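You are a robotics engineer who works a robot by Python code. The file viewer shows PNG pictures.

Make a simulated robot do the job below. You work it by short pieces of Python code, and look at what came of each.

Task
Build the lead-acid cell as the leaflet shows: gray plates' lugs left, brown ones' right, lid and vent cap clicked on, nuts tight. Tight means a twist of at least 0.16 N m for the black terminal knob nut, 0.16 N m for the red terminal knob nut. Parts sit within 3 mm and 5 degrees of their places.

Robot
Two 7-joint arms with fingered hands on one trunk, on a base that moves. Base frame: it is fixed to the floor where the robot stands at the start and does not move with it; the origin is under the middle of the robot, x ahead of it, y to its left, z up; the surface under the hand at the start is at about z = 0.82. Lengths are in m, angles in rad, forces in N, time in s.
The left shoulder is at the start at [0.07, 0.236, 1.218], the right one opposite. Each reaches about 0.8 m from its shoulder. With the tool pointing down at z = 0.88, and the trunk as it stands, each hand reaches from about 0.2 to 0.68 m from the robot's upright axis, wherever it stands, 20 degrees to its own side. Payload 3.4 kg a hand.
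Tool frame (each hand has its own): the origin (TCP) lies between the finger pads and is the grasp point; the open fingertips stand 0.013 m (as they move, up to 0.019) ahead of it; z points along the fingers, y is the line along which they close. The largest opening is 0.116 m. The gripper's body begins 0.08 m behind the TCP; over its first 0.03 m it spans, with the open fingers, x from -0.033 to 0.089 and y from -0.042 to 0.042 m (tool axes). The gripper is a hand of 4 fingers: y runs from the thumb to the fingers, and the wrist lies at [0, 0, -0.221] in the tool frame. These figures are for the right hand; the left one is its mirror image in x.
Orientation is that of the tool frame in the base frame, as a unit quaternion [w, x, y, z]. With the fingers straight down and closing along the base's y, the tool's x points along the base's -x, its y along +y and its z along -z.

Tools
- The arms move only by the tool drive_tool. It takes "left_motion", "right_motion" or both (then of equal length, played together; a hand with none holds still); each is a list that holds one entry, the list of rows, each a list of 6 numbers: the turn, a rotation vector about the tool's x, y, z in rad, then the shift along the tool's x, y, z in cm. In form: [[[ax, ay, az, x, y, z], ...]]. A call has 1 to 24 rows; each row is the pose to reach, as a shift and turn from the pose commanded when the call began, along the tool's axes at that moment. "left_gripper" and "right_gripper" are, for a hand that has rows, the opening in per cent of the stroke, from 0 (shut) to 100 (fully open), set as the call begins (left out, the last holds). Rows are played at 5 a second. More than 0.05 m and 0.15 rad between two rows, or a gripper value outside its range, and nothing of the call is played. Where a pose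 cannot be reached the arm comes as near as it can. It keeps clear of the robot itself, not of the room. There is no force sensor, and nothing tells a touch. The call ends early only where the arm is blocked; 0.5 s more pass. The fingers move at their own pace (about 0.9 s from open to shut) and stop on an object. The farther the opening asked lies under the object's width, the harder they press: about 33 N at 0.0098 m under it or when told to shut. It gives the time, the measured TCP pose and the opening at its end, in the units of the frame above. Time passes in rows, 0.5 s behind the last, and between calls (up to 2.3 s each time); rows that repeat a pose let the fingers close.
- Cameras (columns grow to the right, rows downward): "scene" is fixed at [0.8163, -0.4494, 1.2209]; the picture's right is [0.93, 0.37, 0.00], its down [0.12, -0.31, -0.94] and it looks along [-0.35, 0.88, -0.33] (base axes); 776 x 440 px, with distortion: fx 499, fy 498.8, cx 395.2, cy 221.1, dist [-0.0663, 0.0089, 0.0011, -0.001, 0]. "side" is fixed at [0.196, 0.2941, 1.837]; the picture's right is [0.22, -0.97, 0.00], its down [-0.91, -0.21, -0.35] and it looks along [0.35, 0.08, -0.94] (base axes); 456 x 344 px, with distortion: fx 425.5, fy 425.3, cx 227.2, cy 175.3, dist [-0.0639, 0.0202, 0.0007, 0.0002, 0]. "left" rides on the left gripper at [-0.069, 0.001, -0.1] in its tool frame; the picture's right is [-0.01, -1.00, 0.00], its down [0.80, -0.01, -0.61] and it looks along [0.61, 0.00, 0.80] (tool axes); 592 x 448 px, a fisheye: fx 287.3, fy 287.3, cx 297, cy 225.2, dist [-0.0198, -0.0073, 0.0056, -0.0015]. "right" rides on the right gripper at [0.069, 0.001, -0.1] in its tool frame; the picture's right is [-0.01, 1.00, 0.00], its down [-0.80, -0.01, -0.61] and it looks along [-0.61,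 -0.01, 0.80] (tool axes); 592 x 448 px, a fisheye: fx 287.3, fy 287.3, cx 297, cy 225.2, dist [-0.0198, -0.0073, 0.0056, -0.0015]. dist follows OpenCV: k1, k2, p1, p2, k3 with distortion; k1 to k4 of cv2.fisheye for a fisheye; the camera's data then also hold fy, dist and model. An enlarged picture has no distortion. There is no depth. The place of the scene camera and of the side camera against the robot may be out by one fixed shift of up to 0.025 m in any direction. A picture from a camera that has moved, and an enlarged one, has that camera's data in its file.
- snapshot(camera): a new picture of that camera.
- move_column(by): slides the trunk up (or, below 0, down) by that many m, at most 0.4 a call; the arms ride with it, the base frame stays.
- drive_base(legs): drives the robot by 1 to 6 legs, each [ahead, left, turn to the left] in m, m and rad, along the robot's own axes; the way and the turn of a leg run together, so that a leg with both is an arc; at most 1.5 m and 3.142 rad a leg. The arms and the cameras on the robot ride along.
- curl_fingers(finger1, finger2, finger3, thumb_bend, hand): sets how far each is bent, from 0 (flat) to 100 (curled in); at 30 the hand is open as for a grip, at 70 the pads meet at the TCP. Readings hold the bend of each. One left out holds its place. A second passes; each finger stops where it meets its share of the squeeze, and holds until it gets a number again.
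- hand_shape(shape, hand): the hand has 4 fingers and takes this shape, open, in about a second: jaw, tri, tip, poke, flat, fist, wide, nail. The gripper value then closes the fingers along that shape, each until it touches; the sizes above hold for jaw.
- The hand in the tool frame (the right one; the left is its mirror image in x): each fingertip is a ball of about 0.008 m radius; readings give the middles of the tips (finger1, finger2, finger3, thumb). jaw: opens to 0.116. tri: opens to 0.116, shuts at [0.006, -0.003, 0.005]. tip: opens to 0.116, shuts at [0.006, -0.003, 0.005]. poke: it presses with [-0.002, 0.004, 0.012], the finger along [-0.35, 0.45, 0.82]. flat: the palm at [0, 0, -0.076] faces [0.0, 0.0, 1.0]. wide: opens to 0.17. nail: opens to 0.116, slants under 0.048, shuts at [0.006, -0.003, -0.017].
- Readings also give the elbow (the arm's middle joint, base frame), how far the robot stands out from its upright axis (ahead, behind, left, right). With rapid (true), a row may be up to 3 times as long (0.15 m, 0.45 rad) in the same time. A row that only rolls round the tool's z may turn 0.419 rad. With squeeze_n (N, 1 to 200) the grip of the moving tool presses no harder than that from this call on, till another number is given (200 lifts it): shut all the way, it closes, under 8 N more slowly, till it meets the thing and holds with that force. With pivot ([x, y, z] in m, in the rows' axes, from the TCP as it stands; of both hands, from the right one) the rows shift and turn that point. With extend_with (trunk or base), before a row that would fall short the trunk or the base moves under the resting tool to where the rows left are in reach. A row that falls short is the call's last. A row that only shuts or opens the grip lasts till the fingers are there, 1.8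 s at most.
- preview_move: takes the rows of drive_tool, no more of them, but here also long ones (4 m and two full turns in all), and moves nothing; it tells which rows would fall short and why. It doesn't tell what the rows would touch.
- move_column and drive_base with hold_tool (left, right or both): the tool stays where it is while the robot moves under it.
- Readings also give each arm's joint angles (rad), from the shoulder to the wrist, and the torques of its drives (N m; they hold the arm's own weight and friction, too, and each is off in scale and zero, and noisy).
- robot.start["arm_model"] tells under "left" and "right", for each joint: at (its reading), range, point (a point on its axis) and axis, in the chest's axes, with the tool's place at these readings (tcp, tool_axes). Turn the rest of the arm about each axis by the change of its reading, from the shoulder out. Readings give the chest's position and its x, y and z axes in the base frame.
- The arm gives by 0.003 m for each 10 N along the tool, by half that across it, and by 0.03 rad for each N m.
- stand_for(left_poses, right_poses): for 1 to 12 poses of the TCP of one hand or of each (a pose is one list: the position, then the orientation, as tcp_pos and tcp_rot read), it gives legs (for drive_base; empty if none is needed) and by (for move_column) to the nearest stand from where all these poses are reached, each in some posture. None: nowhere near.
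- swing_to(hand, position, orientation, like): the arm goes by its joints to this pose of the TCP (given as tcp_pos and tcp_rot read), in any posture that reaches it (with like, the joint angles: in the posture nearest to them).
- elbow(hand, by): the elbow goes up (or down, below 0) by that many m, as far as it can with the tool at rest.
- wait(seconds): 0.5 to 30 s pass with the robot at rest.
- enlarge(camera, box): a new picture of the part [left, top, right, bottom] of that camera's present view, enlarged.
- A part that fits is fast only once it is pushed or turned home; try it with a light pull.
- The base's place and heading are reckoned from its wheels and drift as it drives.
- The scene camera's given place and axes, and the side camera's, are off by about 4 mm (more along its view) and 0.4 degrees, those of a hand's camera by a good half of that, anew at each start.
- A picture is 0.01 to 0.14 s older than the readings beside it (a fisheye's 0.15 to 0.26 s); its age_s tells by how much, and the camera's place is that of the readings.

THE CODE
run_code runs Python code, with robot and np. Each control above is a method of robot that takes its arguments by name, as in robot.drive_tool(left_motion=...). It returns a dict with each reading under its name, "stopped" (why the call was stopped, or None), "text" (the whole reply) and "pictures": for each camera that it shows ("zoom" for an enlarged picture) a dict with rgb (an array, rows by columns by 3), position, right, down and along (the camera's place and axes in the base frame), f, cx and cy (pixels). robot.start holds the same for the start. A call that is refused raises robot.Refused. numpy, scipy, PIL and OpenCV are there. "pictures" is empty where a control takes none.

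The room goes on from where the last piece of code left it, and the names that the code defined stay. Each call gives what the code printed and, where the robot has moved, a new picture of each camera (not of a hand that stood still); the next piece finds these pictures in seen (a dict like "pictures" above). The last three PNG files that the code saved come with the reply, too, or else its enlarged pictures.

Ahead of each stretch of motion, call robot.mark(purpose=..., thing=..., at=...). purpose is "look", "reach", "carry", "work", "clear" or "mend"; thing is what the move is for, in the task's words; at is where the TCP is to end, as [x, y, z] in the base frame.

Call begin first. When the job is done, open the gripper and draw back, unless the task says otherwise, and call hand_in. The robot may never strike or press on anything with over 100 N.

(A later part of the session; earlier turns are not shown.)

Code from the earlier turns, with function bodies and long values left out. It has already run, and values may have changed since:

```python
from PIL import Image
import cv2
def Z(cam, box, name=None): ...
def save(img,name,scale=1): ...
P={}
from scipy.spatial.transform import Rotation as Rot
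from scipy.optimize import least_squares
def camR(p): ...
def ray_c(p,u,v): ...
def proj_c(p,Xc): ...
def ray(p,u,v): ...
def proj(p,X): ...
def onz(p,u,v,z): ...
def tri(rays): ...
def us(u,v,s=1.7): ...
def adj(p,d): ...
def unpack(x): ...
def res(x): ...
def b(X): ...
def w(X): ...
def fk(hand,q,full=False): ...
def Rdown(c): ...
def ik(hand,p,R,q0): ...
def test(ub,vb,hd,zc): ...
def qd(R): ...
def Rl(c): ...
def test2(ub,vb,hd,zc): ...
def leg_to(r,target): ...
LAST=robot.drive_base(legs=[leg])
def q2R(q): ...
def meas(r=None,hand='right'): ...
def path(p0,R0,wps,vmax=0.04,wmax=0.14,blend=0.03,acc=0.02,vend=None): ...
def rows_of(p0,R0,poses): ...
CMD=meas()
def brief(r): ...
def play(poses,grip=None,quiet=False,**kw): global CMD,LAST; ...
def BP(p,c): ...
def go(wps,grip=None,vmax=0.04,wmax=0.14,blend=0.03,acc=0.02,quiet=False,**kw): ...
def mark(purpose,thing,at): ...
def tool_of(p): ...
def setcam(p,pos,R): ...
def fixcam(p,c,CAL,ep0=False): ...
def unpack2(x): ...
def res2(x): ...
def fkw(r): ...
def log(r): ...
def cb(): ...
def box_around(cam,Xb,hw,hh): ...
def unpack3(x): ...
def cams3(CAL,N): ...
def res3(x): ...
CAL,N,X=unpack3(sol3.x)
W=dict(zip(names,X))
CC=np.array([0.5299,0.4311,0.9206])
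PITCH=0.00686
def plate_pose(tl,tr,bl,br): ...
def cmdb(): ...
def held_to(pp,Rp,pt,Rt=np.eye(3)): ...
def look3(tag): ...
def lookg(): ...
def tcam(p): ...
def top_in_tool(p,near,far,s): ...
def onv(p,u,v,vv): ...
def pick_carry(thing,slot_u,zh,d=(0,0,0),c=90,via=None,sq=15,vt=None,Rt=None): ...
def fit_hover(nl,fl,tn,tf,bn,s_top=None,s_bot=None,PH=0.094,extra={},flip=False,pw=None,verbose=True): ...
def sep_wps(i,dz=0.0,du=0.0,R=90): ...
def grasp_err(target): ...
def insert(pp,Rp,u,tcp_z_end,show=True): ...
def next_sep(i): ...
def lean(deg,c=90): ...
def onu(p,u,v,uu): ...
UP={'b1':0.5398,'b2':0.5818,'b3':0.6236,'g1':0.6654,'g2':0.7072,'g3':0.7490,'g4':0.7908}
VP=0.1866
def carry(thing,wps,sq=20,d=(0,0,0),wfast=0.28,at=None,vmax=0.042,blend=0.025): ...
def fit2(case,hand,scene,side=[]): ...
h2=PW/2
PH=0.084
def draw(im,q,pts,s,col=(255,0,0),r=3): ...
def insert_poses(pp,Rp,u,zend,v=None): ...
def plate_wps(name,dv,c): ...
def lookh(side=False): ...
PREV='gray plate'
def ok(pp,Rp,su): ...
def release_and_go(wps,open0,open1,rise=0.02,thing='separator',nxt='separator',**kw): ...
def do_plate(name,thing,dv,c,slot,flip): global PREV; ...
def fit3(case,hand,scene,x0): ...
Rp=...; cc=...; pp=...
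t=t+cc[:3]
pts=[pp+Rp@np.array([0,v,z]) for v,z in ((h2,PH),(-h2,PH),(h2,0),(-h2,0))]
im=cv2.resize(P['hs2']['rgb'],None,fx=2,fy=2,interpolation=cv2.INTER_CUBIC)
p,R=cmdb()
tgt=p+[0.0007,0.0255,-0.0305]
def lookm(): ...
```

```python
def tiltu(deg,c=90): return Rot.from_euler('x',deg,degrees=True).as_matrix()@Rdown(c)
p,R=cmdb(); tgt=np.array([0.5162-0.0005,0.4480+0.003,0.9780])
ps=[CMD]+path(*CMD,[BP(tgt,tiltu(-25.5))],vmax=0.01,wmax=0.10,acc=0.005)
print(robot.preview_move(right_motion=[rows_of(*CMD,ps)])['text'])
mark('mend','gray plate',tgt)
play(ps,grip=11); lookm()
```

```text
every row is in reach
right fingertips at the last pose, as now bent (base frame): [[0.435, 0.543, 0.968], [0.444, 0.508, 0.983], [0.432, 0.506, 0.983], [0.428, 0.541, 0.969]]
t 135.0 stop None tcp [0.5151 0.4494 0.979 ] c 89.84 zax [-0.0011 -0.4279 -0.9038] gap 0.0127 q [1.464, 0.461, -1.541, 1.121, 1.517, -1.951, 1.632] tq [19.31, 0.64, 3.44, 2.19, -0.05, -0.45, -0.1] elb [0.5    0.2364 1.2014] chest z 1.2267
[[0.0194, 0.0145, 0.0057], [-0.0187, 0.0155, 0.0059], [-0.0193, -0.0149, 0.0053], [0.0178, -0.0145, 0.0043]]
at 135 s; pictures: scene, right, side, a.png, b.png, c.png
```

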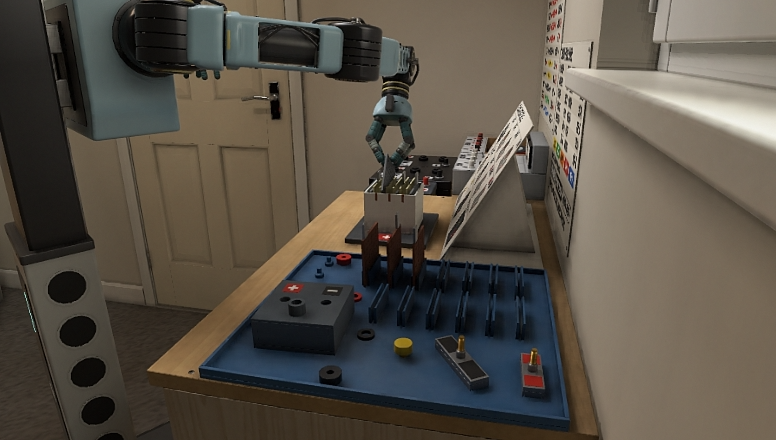

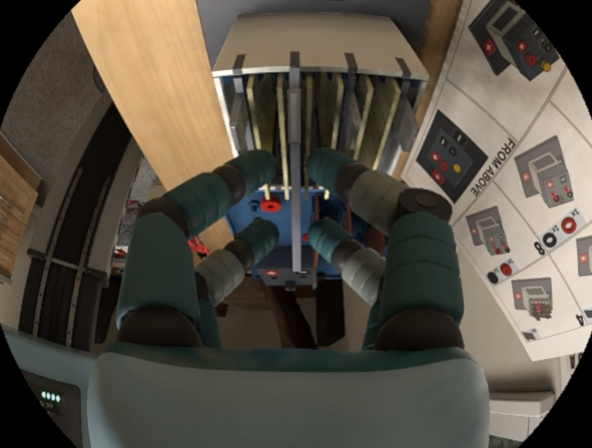

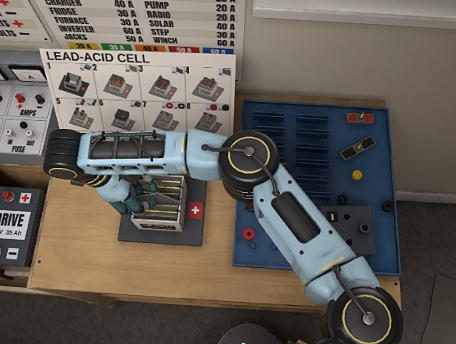

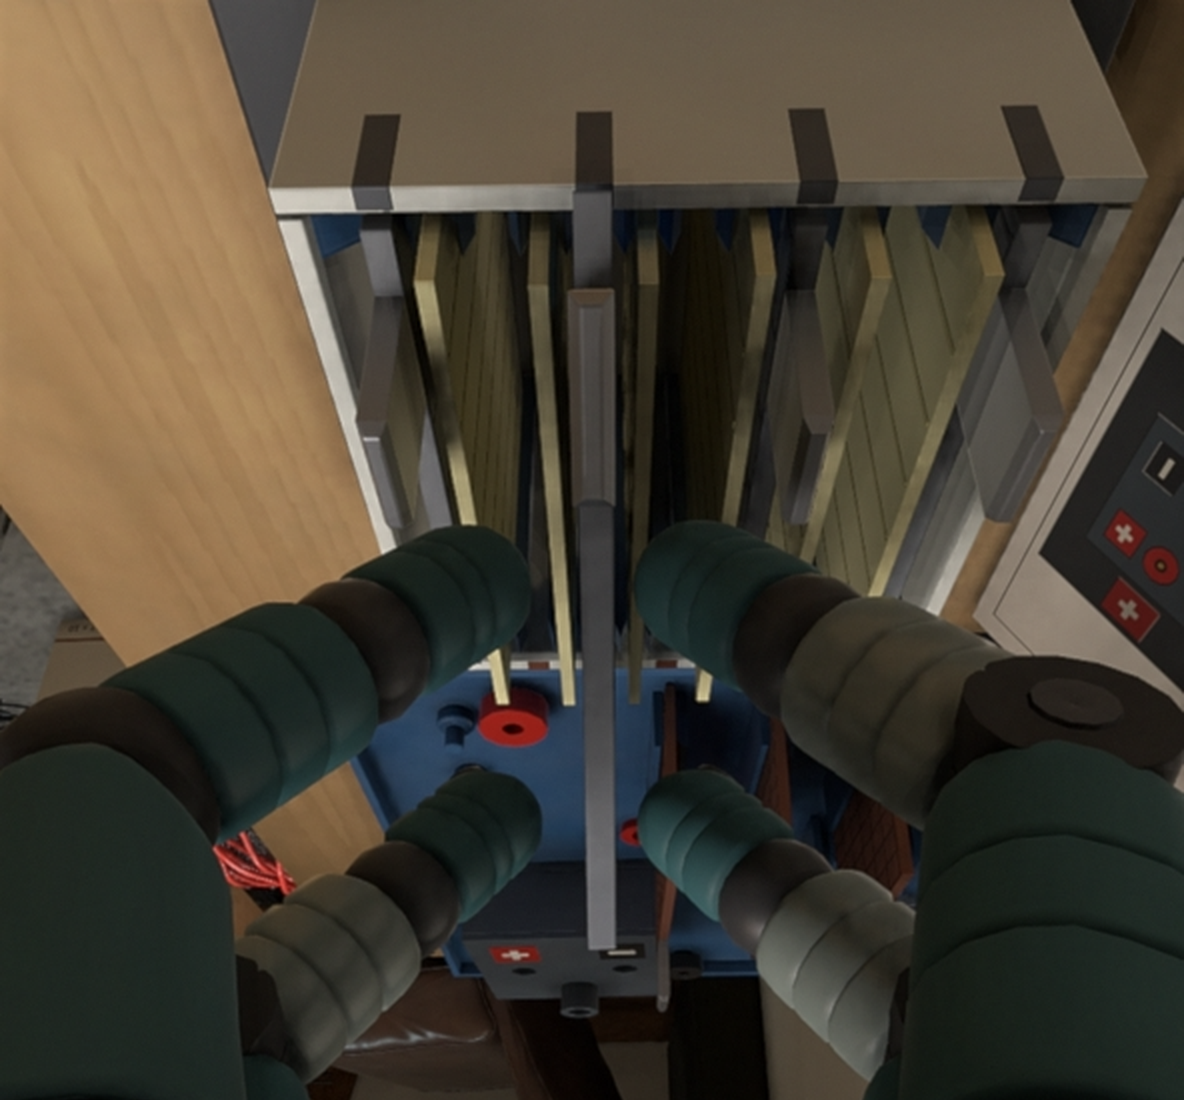

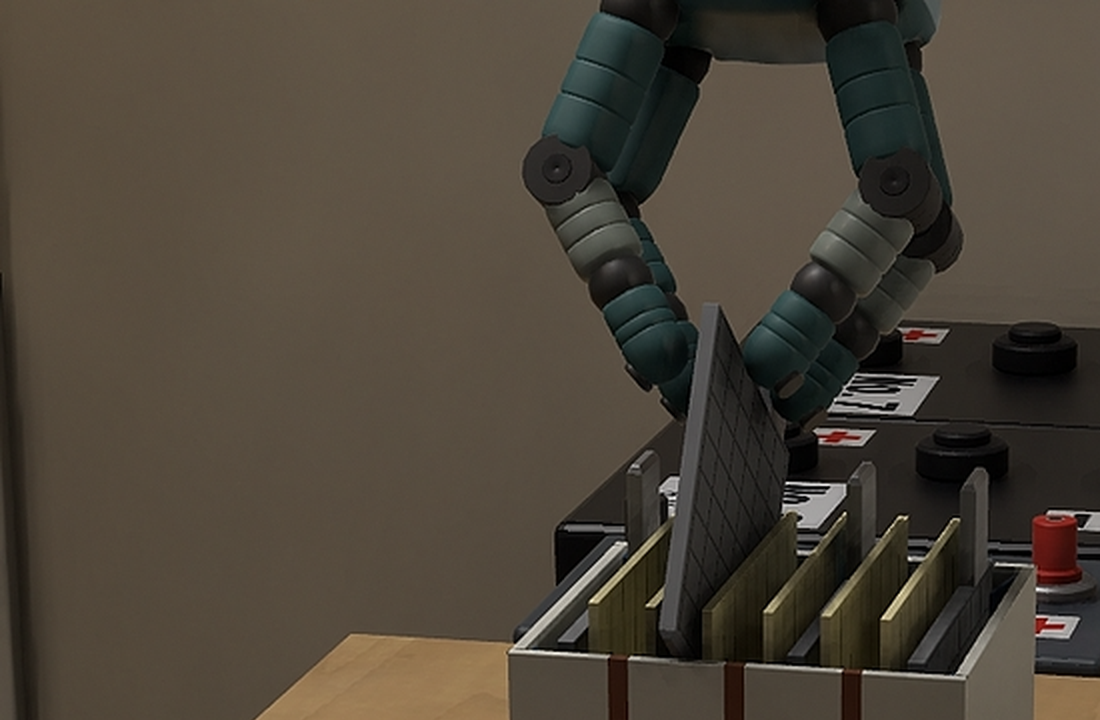

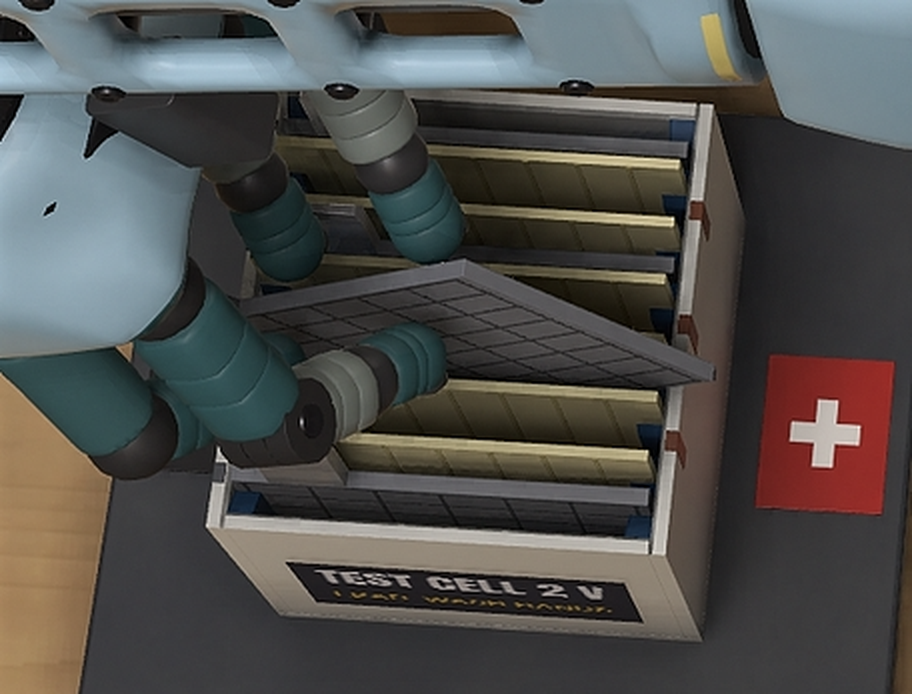

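```python
pp,Rp,cc=fit3({'cNL':(269,188),'cFL':(1147,176)},[(h2,PH,(593,190),0.5),(-h2,PH,(602,948),1),(0.039,PH+0.023,(591,294),0.3),(0.021,PH+0.023,(596,501),0.3)],[(-h2,PH,(711,306)),(-h2,0.001,(668,631))],[0.516,0.415,0.90,-0.55,0,0])
for n,(v,z) in dict(tl=(h2,PH),tr=(-h2,PH),bl=(h2,0),br=(-h2,0)).items(): print(n,pp+Rp@np.array([0,v,z]))
q=adj(P['hd'],CAL['D']); Sq=adj(P['hs'],CAL['S'])
tr_=b(tri([ray(q,*us(464,268,2)),ray(Sq,*us(711,306,2))])[0]); br_=b(tri([ray(q,*us(714,373,2)),ray(Sq,*us(668,631,2))])[0]); print(tr_,br_,np.linalg.norm(tr_-br_),np.degrees(np.arctan2((tr_-br_)[1],(tr_-br_)[2])))
t,R=tool_of(P['h']); t=t+cc[:3]
for f_ in LAST['right_fingertips']: print('tip',b(t+R@np.array(f_)),'in plate',Rp.T@(b(t+R@np.array(f_))-pp))
```

```text
cam corr [ 0.7408 -0.6187 -0.1711] bottom [0.5165 0.4082 0.9014] deg [-35.1673  -0.0799   0.0726] res [-0.  -0.   0.1  0.1  0.2  0.8  0.5 -0.2  0.8 -1.6 -1.3  0.5  0.5 -2.1 -0.6  1.8]
tl [0.5163 0.4957 0.9425]
tr [0.5164 0.4175 0.9976]
bl [0.5164 0.4473 0.8738]
br [0.5165 0.3691 0.9289]
[0.5163 0.4175 0.9969] [0.5163 0.3707 0.9301] 0.08158748881518196 35.02711035649576
tip [0.5294 0.462  0.965 ] in plate [0.0131 0.0073 0.0829]
tip [0.5303 0.4274 0.9811] in plate [ 0.0139 -0.0302  0.0762]
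tip [0.4999 0.4272 0.9819] in plate [-0.0165 -0.0308  0.0768]
tip [0.5004 0.4612 0.9669] in plate [-0.0159  0.0056  0.0841]
at 135 s; pictures: none, as the robot has not moved
```

```python
PH=0.083
p,R=cmdb(); ey=Rp[:,1]; ez=Rp[:,2]
R2_=tiltu(-29.5); tgt=p+ey*0.005-ez*0.0055+[0.0010,0,0]
ps=path(*CMD,[BP(tgt,R2_)],vmax=0.006,wmax=0.04,acc=0.004)
r=robot.preview_move(right_motion=[rows_of(*CMD,ps)]); print(r['text']); assert 'every row is in reach' in r['text']
play(ps)
def vrest(thd,cy=0,cz=0):
    t_=np.radians(thd); ey=np.array([0,np.cos(t_),-np.sin(t_)]); ez=np.array([0,np.sin(t_),np.cos(t_)])
    A=np.array([0,0.3817,0.9206]);B=np.array([0,0.4797,0.9195])
    bl=(A@ez+cz)*ez+(B@ey-cy)*ey; c=bl-h2*ey; c[0]=CC[0]-2*PITCH
    return c,Rot.from_euler('x',-t_).as_matrix()
print(vrest(35.1)[0],pp)
t,R=tool_of(Z('right',[190,40,400,330])); t=0.5*(t+meas()[0])+cc[:3]
for f_ in LAST['right_fingertips']: print('in plate',Rp.T@(b(t+R@np.array(f_))-pp))
```

```text
every row is in reach
right fingertips at the last pose, as now bent (base frame): [[0.448, 0.544, 0.957], [0.454, 0.511, 0.976], [0.425, 0.506, 0.976], [0.42, 0.538, 0.958]]
t 136.4 stop None tcp [0.5163 0.4497 0.9701] c 89.75 zax [-0.0019 -0.495  -0.8689] gap 0.0127 q [1.501, 0.377, -1.669, 0.983, 1.587, -1.946, 1.574] tq [20.31, -0.14, 3.27, 0.64, -0.08, -0.59, -0.11] elb [0.4891 0.2552 1.2091] chest z 1.2266
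[0.5162 0.4087 0.9016] [0.5165 0.4082 0.9014]
in plate [0.0159 0.0135 0.076 ]
in plate [ 0.0166 -0.0244  0.072 ]
in plate [-0.0138 -0.0249  0.0727]
in plate [-0.0132  0.012   0.0774]
at 136 s; pictures: scene, right, side, 186_zoom.png
```

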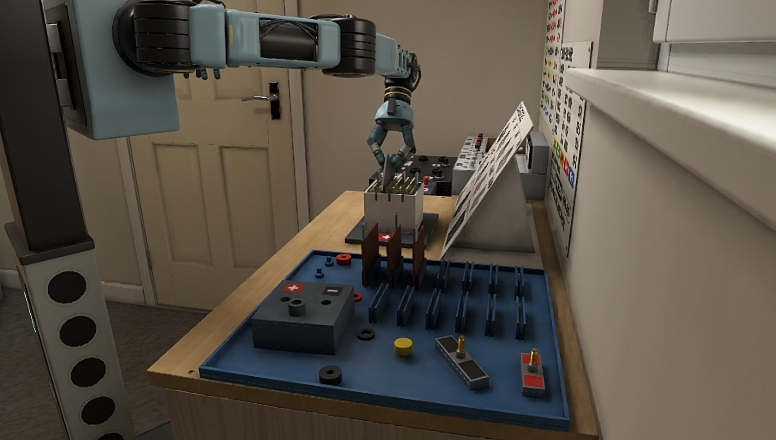

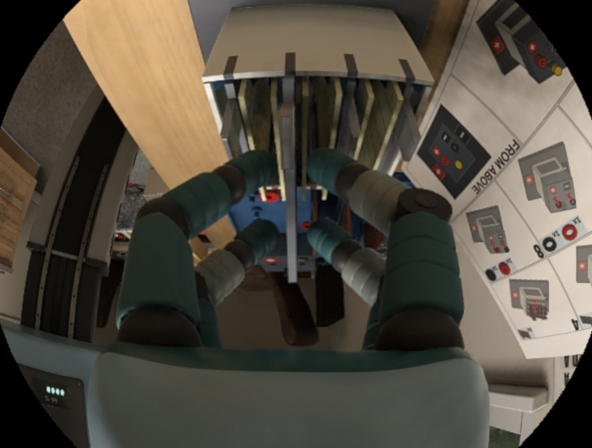

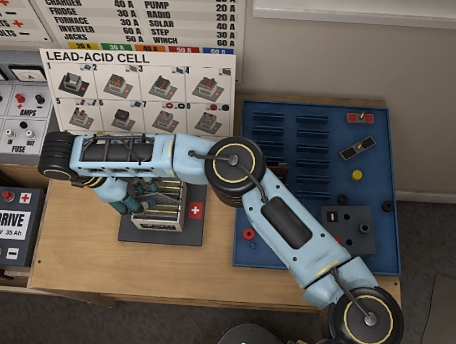

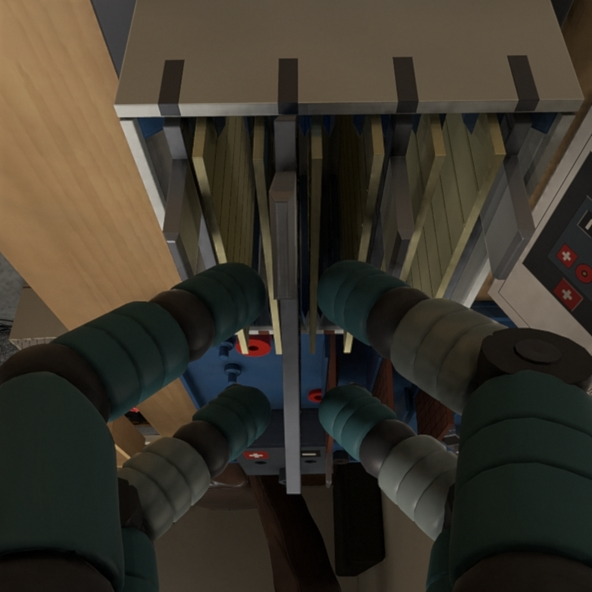

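```python
seq=[(35.1,0.001,0.002),(33,0.002,0.005),(28,0.0025,0.006),(22,0.0025,0.006),(16,0.0025,0.006),(10,0.002,0.006),(5,0.0015,0.007),(1.5,0.001,0.008),(0,0.0008,0.008)]
ps=[CMD,CMD]+[BP(*held_to(pp,Rp,*vrest(*s_))) for s_ in seq]
print(b(ps[-1][0]))
mark('mend','gray plate',b(ps[-1][0]))
play(ps,grip=0,squeeze_n=20); lookm()
```

```text
[0.5166 0.4269 1.0104]
t 139.7 stop None tcp [0.5171 0.4226 1.0102] c 90.02 zax [-0.0045  0.101  -0.9949] gap 0.0003 q [1.595, 1.014, -1.574, 1.831, 1.569, -1.484, 1.782] tq [16.83, 0.38, 4.9, 1.05, 0.07, 0.11, -0.05] elb [0.5517 0.0963 1.228 ] chest z 1.2224
[[0.0184, 0.0076, 0.0041], [-0.0186, 0.0066, 0.0041], [-0.0184, -0.0074, 0.0036], [0.0193, -0.0064, 0.0049]]
at 140 s; pictures: scene, right, side, a.png, b.png, c.png
```

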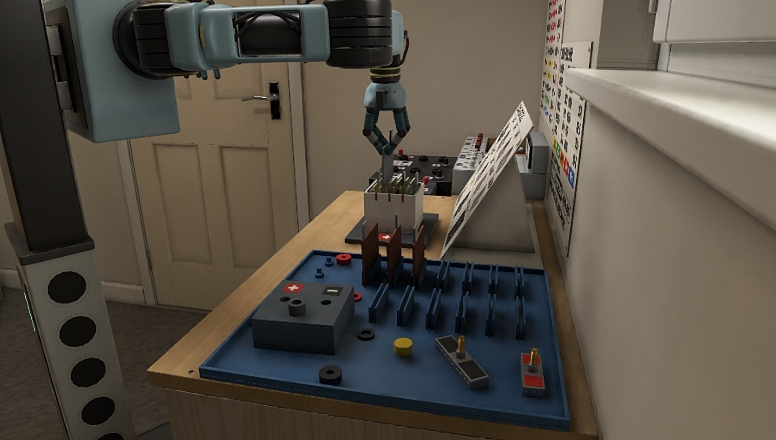

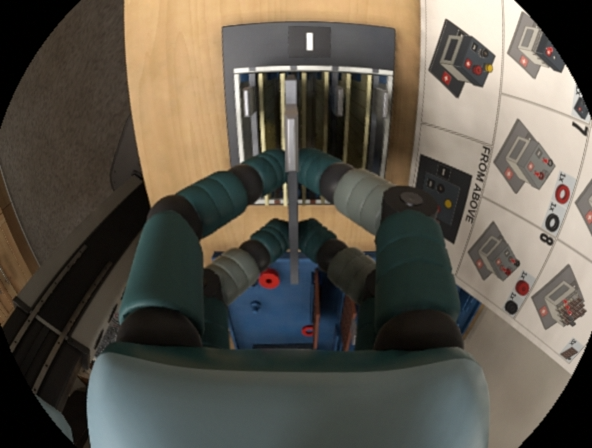

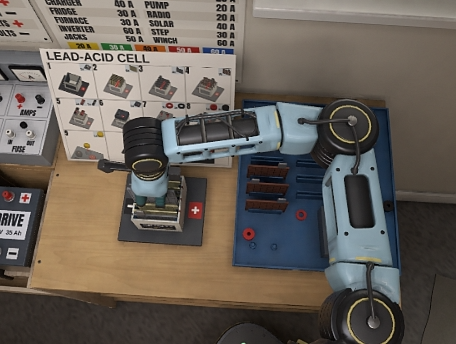

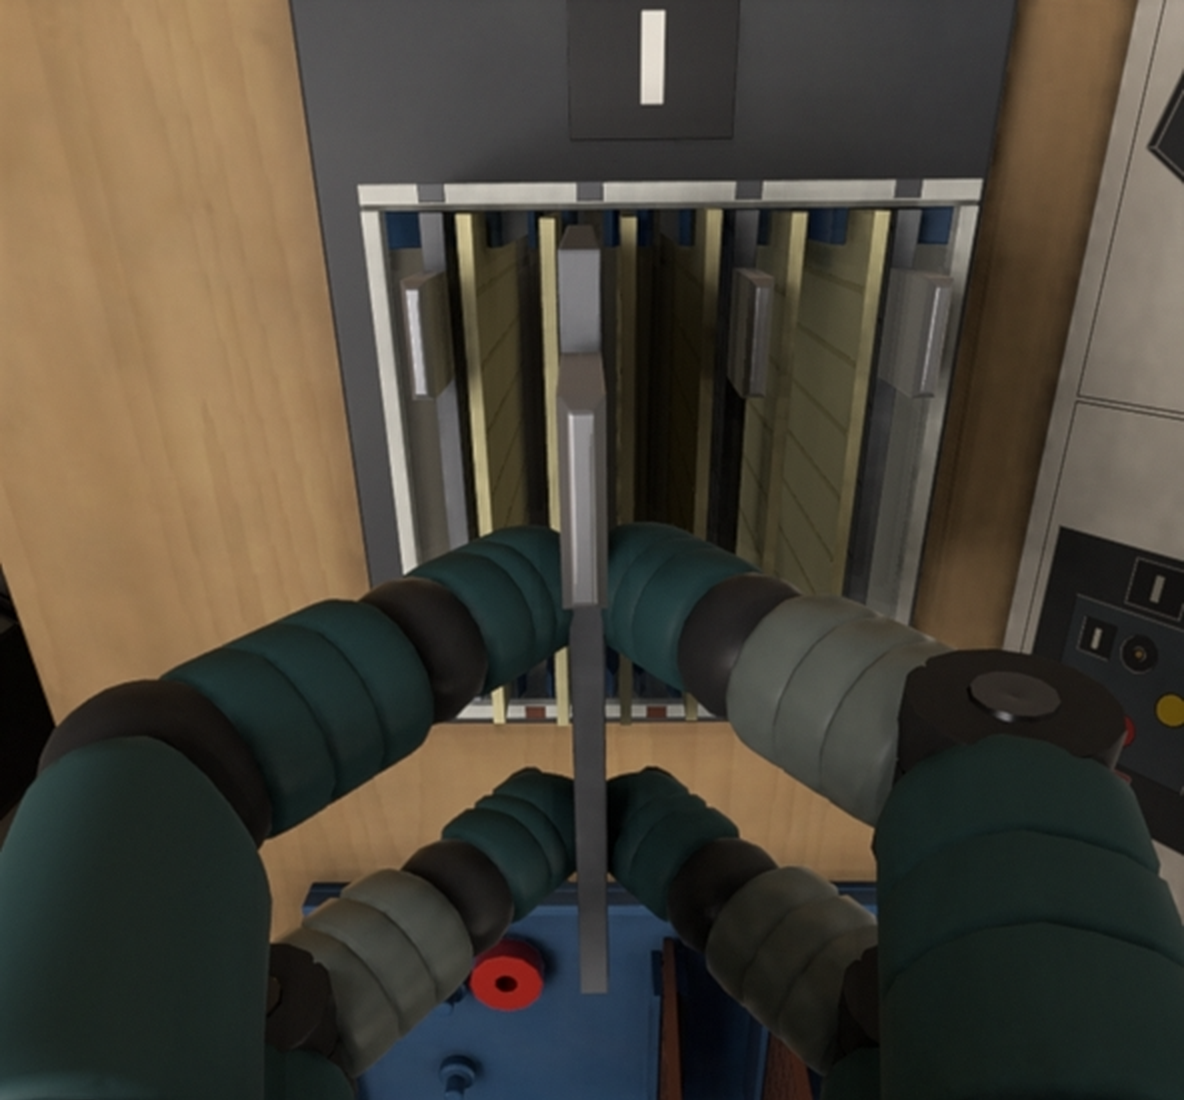

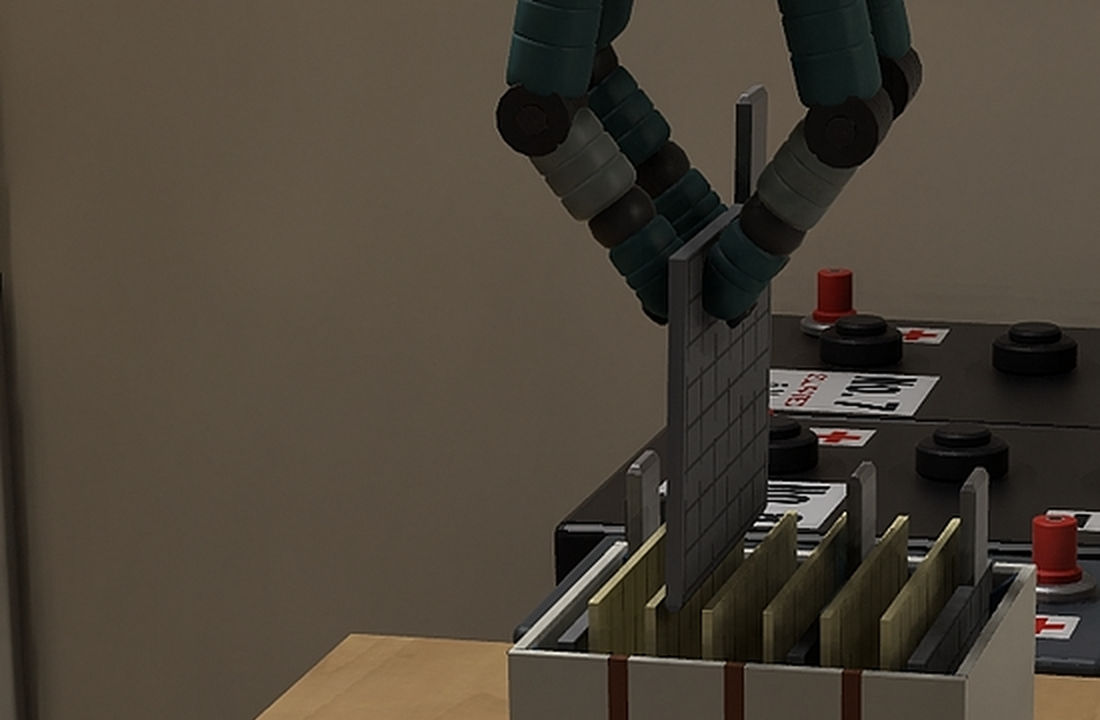

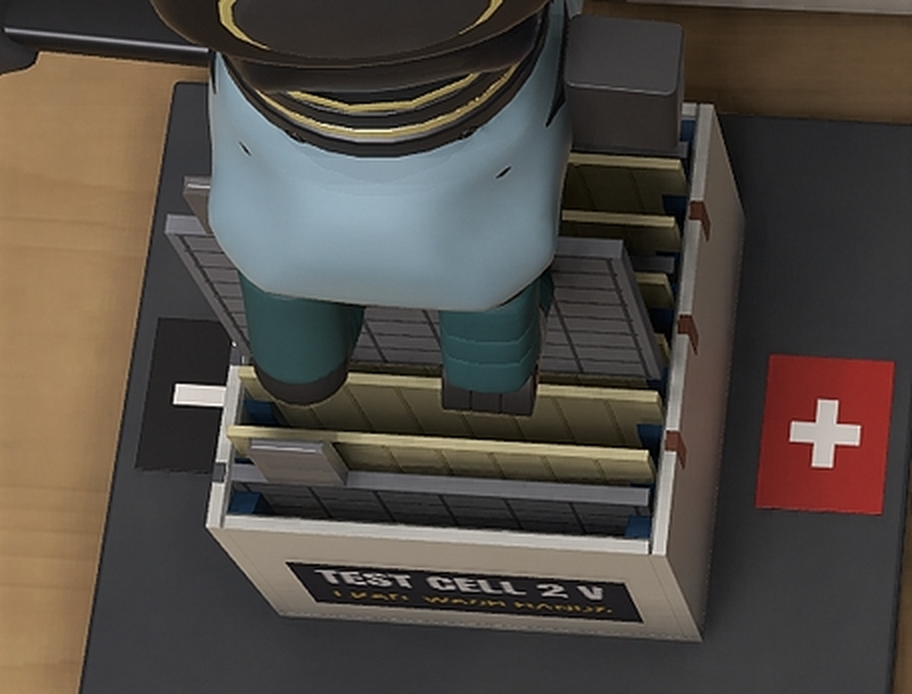

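```python
pp,Rp=fit2({'cNL':(358,185),'cFL':(982,179)},[(h2,PH,(579,250),1),(h2,0.0015,(579,226),0.8),(-h2,PH,(594,993),1)],[(-h2,PH,(678,261)),(-h2,0,(674,611))])
ok(pp,Rp,CC[0]-2*PITCH)
def insert_poses(pp,Rp,u,zend,v=None):
    v=CC[1] if v is None else v
    zs=[z for z in [0.936,0.930,0.9245,0.920,0.915,0.908] if z<pp[2]]
    z=zs[-1]; st=0.008
    while z-zend>1e-4:
        st=min(st+0.003,0.016,max(0.005,(z-zend)*0.6)); z=max(zend,z-st); zs.append(z)
    if zs[-2]-zs[-1]<0.002: zs.pop(-2)
    return [BP(*held_to(pp,Rp,np.array([u,v,z]))) for z in zs]
mark('carry','gray plate',[CC[0]-2*PITCH,0.424,0.9505])
insert(pp,Rp,CC[0]-2*PITCH,0.9505)
```

```text
cam corr [-0.0726 -0.2832 -0.4828] bottom [0.5149 0.4295 0.9317] deg [0.0698 1.3201 0.2824] res [-0.2 -0.1  0.   0.2 -0.1  0.1  0.3 -0.1  0.1 -0.2  0.3 -0.8 -0.5  0.5]
t 141.9 stop None tcp [0.5164 0.4253 0.9508] c 90.02 zax [ 0.0224  0.1002 -0.9947] gap 0.0003 q [1.487, 0.995, -1.623, 1.822, 1.45, -1.368, 1.805] tq [16.26, 0.77, 4.77, 1.83, -0.23, 0.32, -0.03] elb [0.5522 0.1011 1.2073] chest z 1.2224
cam tool [0.5165 0.4258 0.9514] minus cmd [ 0.0004 -0.0028  0.0004]
at 142 s; pictures: scene, right, side, c.png
```

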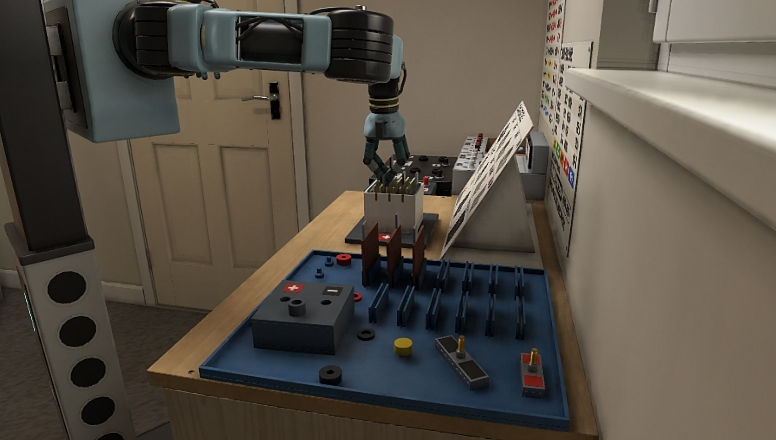

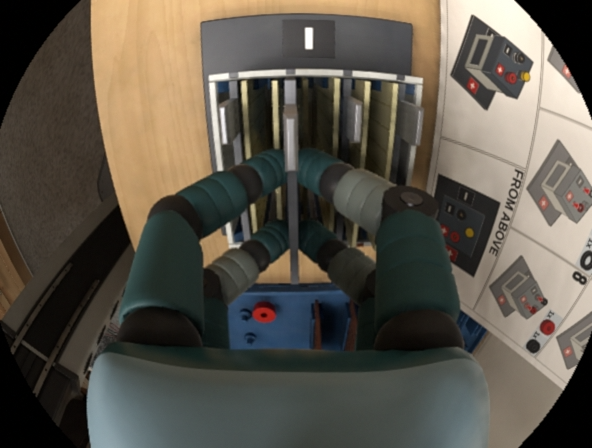

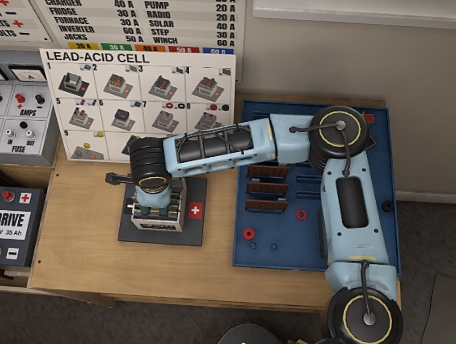

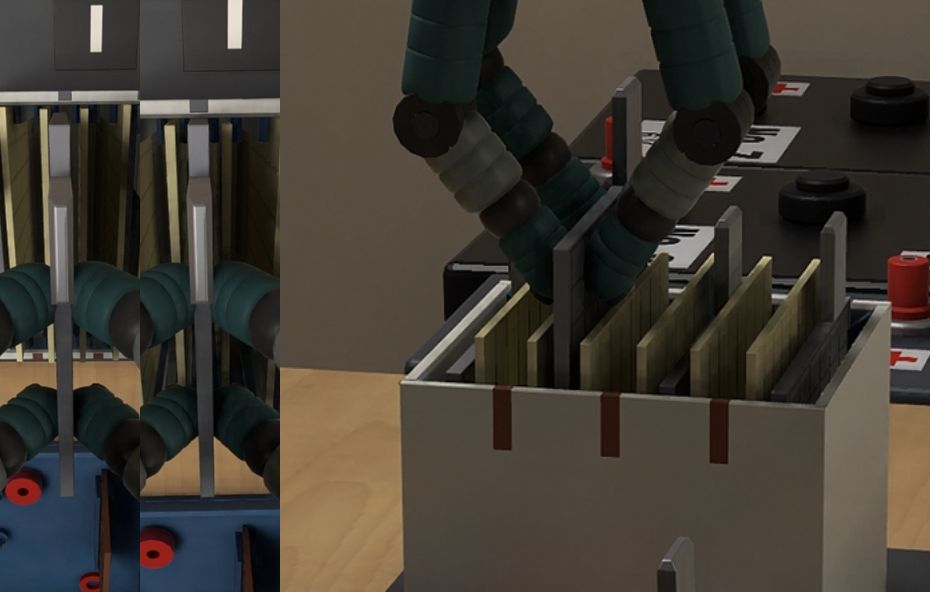

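```python
def plate_wps(name,dv,c):
    g=np.array([UP[name]-0.0003,VP+dv+0.0028,0.9065]); p,R0=cmdb()
    wp=[(np.array([p[0],p[1],1.0]),R0),(np.array([min(0.65,g[0]),g[1]+0.04,1.0]),c)]
    return wp+[(g+[0,0,0.07],c),(g,c)]
def carry(thing,wps,sq=20,d=(0,0,0),at=None,vmax=0.042,blend=0.025,nclose=2,acc=0.010):
    p,R=cmdb(); p=p+np.array(d); first=[BP(p,R)]*nclose
    mark('carry',thing,at if at is not None else wps[-1][0])
    ps=path(*BP(p,R),[BP(*x) for x in wps],vmax=vmax,wmax=0.145,acc=acc,blend=blend); print('rows',len(ps)+nclose)
    return play(first+ps,grip=0,squeeze_n=sq)
def do_plate(name,thing,dv,c,slot,flip,op=10):
    global PREV
    release_and_go(plate_wps(name,dv,c),op,op,thing=PREV,nxt=thing); PREV=thing
    e=grasp_err([UP[name],VP+dv,0.9065]); assert np.abs(e).max()<0.003
    p,R=cmdb(); su=CC[0]+slot*PITCH; tv=CC[1]+0.0035+(-dv if flip else dv); c2=360-c if flip else c
    mid=[min(0.62,(p[0]+su)/2),0.31,1.052]
    if not flip:
        carry(thing,[(p+[0,0,0.141],R),(mid,c),([su,tv,1.047],c2),([su,tv,1.020],c2)],at=[su,tv,0.95])
    else:
        carry(thing,[(p+[0,0,0.141],R)],at=[su,tv,0.95])
        ft=np.array(LAST['right_fingertips']); assert ft[0,1]-ft[3,1]>0.010 and ft[1,1]-ft[2,1]>0.010
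        ps=path(*CMD,[BP(mid,180),BP([su,tv,1.047],c2),BP([su,tv,1.020],c2)],vmax=0.042,wmax=0.148,acc=0.02,blend=0.02); print(len(ps)); play(ps)
    lookh()
do_plate('b3','brown plate',-0.011,90,4,False)
```

```text
t 145.9 stop None tcp [0.6218 0.1768 0.9071] c 89.94 zax [ 0.  0. -1.] gap 0.0105 q [1.335, 1.707, -1.674, 1.95, 1.473, -1.246, 1.22] tq [6.71, 1.81, 3.9, 1.38, 0.02, -0.16, -0.02] elb [ 0.4994 -0.0856  1.2258] chest z 1.2278
grasp err mm [-1.5  1.  -0.3]
rows 16
t 150.0 stop None tcp [0.5571 0.4213 1.0201] c 90.02 zax [ 0.0013 -0.0015 -1.    ] gap 0.0013 q [1.546, 0.944, -1.489, 1.625, 1.559, -1.634, 1.641] tq [17.08, 0.82, 4.64, 1.52, -0.02, -0.05, -0.04] elb [0.5474 0.1147 1.2266] chest z 1.2248
cam tool [0.5581 0.4198 1.0205] minus cmd [ 0.0008 -0.0038  0.0005] [[0.0195, 0.0082, 0.0048], [-0.0184, 0.0079, 0.0046], [-0.0186, -0.0059, 0.0035], [0.0198, -0.006, 0.0028]]
at 150 s; pictures: scene, right, side, a.png, b.png
```

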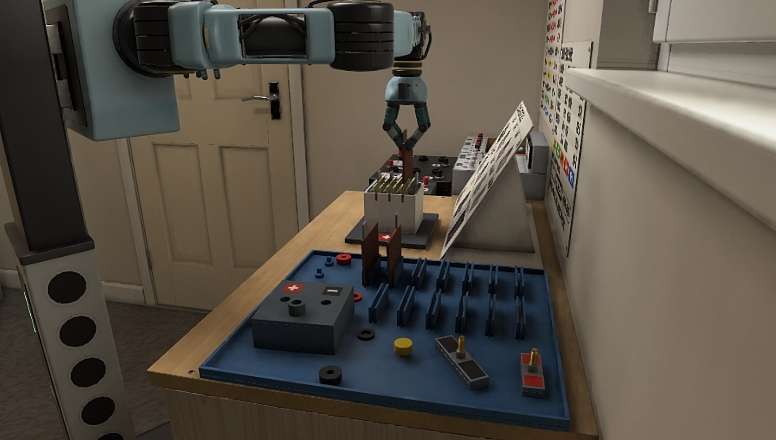

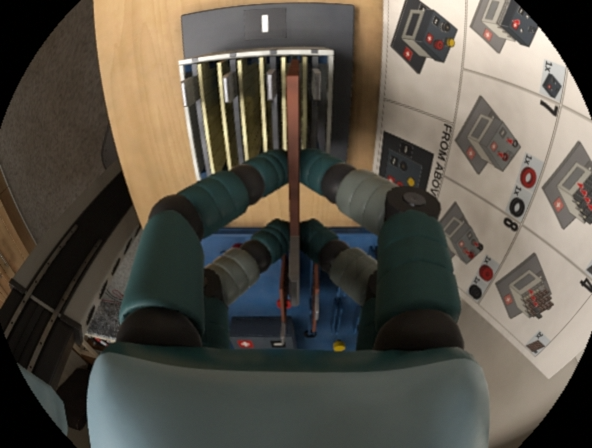

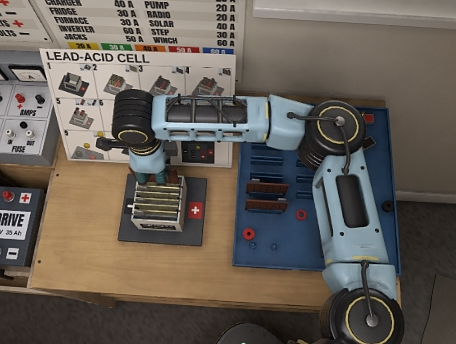

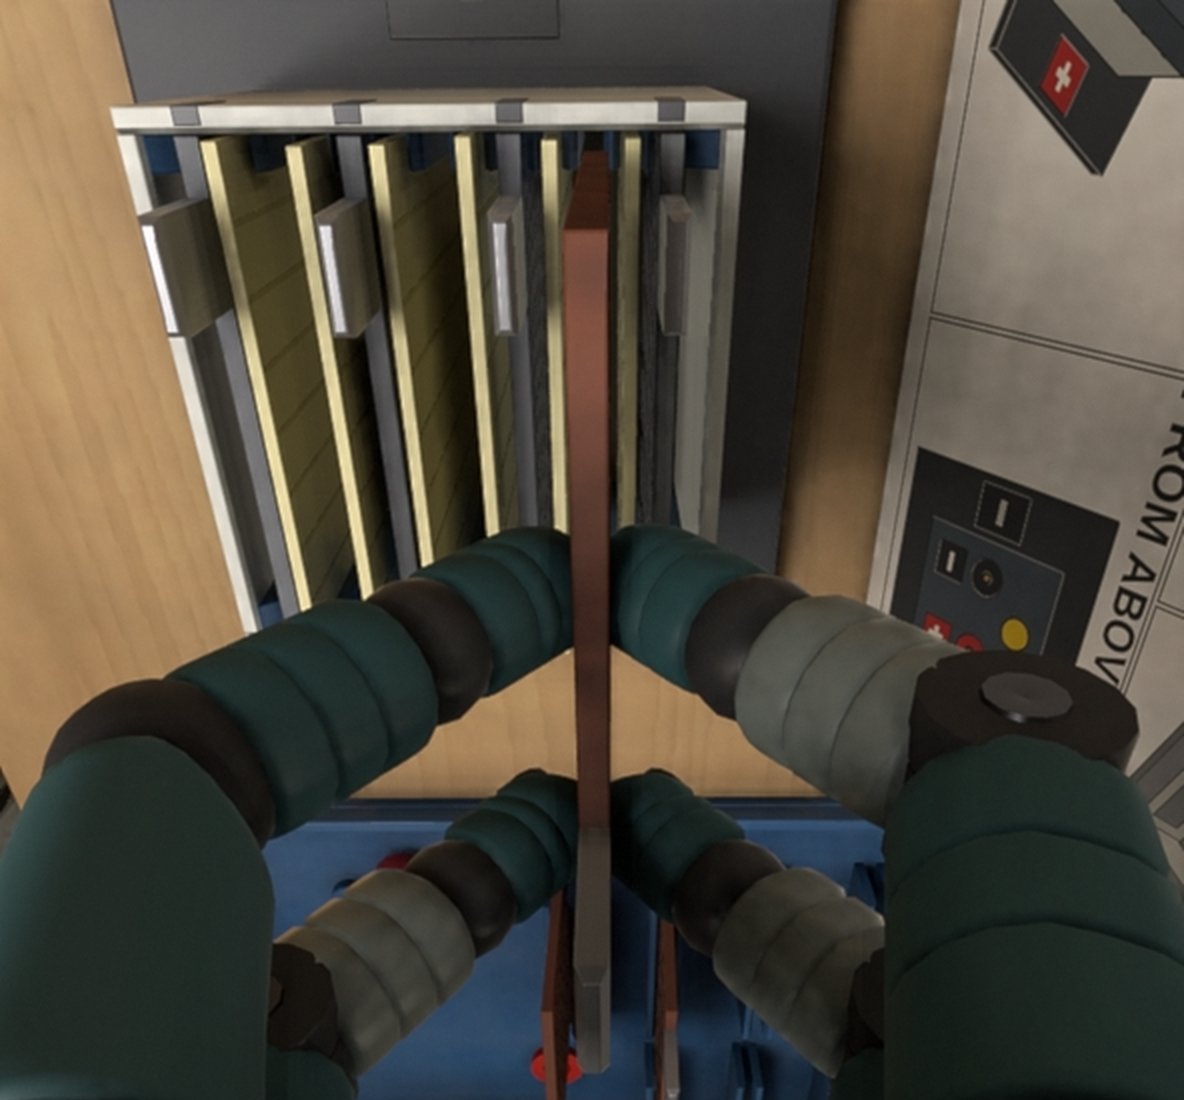

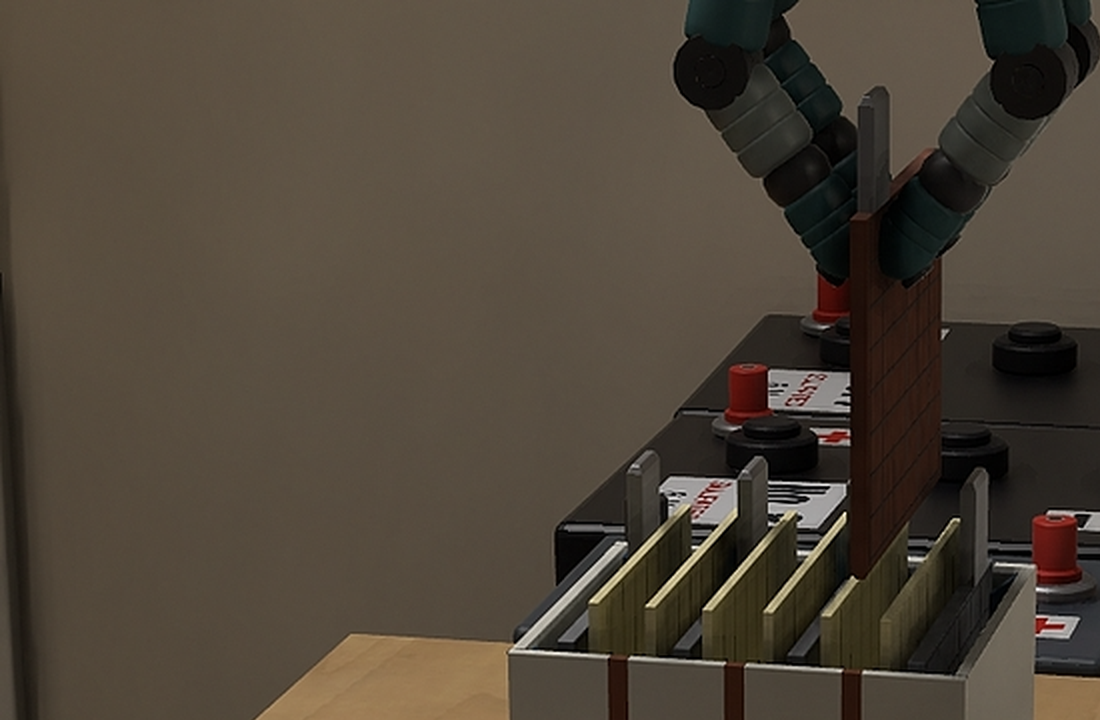

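```python
pp,Rp=fit2({'cNL':(110,107),'cFL':(747,101)},[(h2,PH,(586,229),1),(h2,0.0015,(593,153),0.8),(-0.021,PH,(595,827),0.3),(-0.039,PH+0.0235,(594,1070),0.1)],[(-h2,PH,(858,217)),(-h2,0,(859,577))])
ok(pp,Rp,CC[0]+4*PITCH); insert(pp,Rp,CC[0]+4*PITCH,0.949)
```

```text
cam corr [-0.1299 -0.1915 -1.3603] bottom [0.5588 0.4301 0.9426] deg [-0.0442 -0.0647  0.0546] res [ 0.5 -0.3 -0.5  0.2 -0.3 -0.   0.6  0.  -0.6  0.4  0.5 -0.8  1.   0.8 -1.  -0.8]
t 152.4 stop None tcp [0.5575 0.422  0.9489] c 90.02 zax [-0.0011  0.0043 -1.    ] gap 0.0013 q [1.417, 0.932, -1.545, 1.604, 1.477, -1.471, 1.639] tq [17.32, 0.92, 4.91, 1.98, 0.24, 0.38, -0.01] elb [0.5468 0.1167 1.2015] chest z 1.2299
cam tool [0.5572 0.4223 0.9475] minus cmd [ 0.0012 -0.0021 -0.0012]
at 152 s; pictures: scene, right, side, c.png
```

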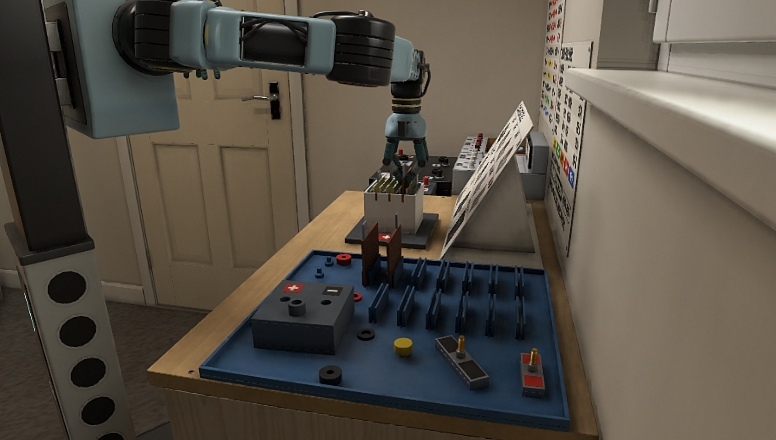

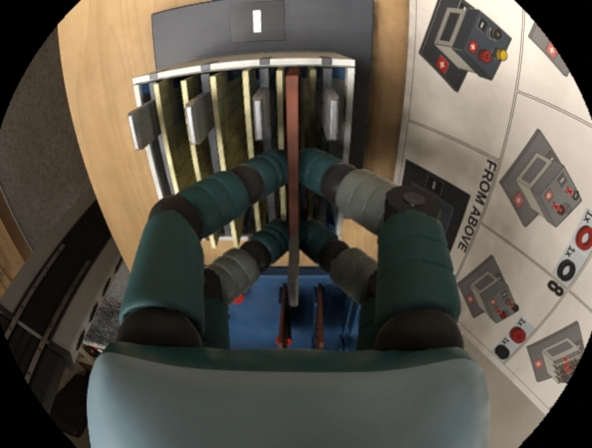

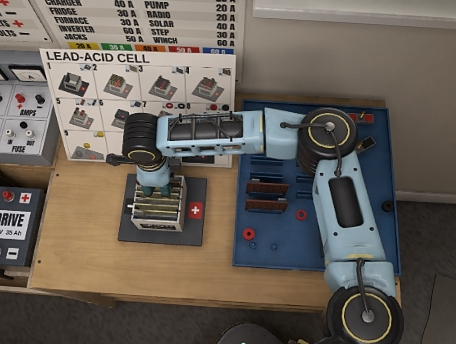

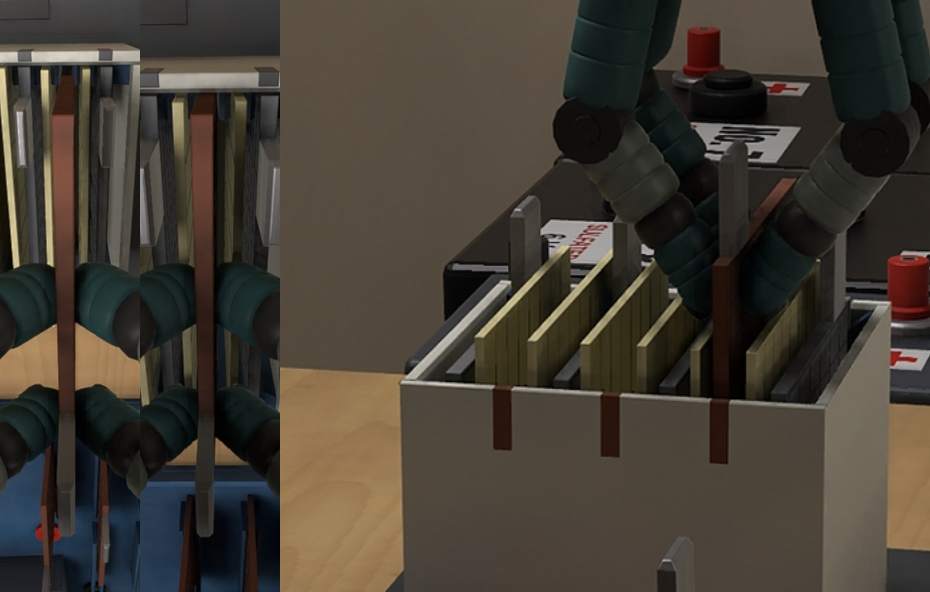

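```python
do_plate('b2','brown plate',0.011,90,-4,True)
```

```text
t 155.4 stop None tcp [0.5823 0.197  0.9064] c 90.1 zax [-0.0026  0.003  -1.    ] gap 0.0122 q [1.288, 1.7, -1.627, 2.093, 1.435, -1.258, 1.375] tq [5.3, 2.21, 3.59, 1.82, -0.03, 0.0, 0.0] elb [ 0.4985 -0.0823  1.2246] chest z 1.225
grasp err mm [ 0.3 -0.7 -0. ]
rows 10
t 158.3 stop None tcp [0.5809 0.1975 1.0473] c 90.02 zax [-0.0024  0.0059 -1.    ] gap 0.0023 q [1.447, 1.756, -1.307, 2.145, 1.67, -1.672, 1.36] tq [7.01, 1.15, 4.75, 0.49, 0.13, -0.18, 0.01] elb [ 0.4889 -0.0967  1.2349] chest z 1.2249
24
t 163.5 stop None tcp [0.5029 0.4215 1.0204] c -90.06 zax [-0.0067  0.0048 -1.    ] gap 0.0024 q [1.401, 0.918, -1.318, 1.792, 1.499, -1.702, -1.321] tq [16.42, 1.57, 4.89, 1.66, -0.05, -0.02, -0.02] elb [0.5468 0.1199 1.2045] chest z 1.2278
cam tool [0.5015 0.4193 1.0188] minus cmd [-0.0009 -0.0043 -0.0012] [[0.0186, 0.0073, 0.0038], [-0.0189, 0.0068, 0.0038], [-0.019, -0.0072, 0.0043], [0.0186, -0.0068, 0.0031]]
at 164 s; pictures: scene, right, side, a.png, b.png
```

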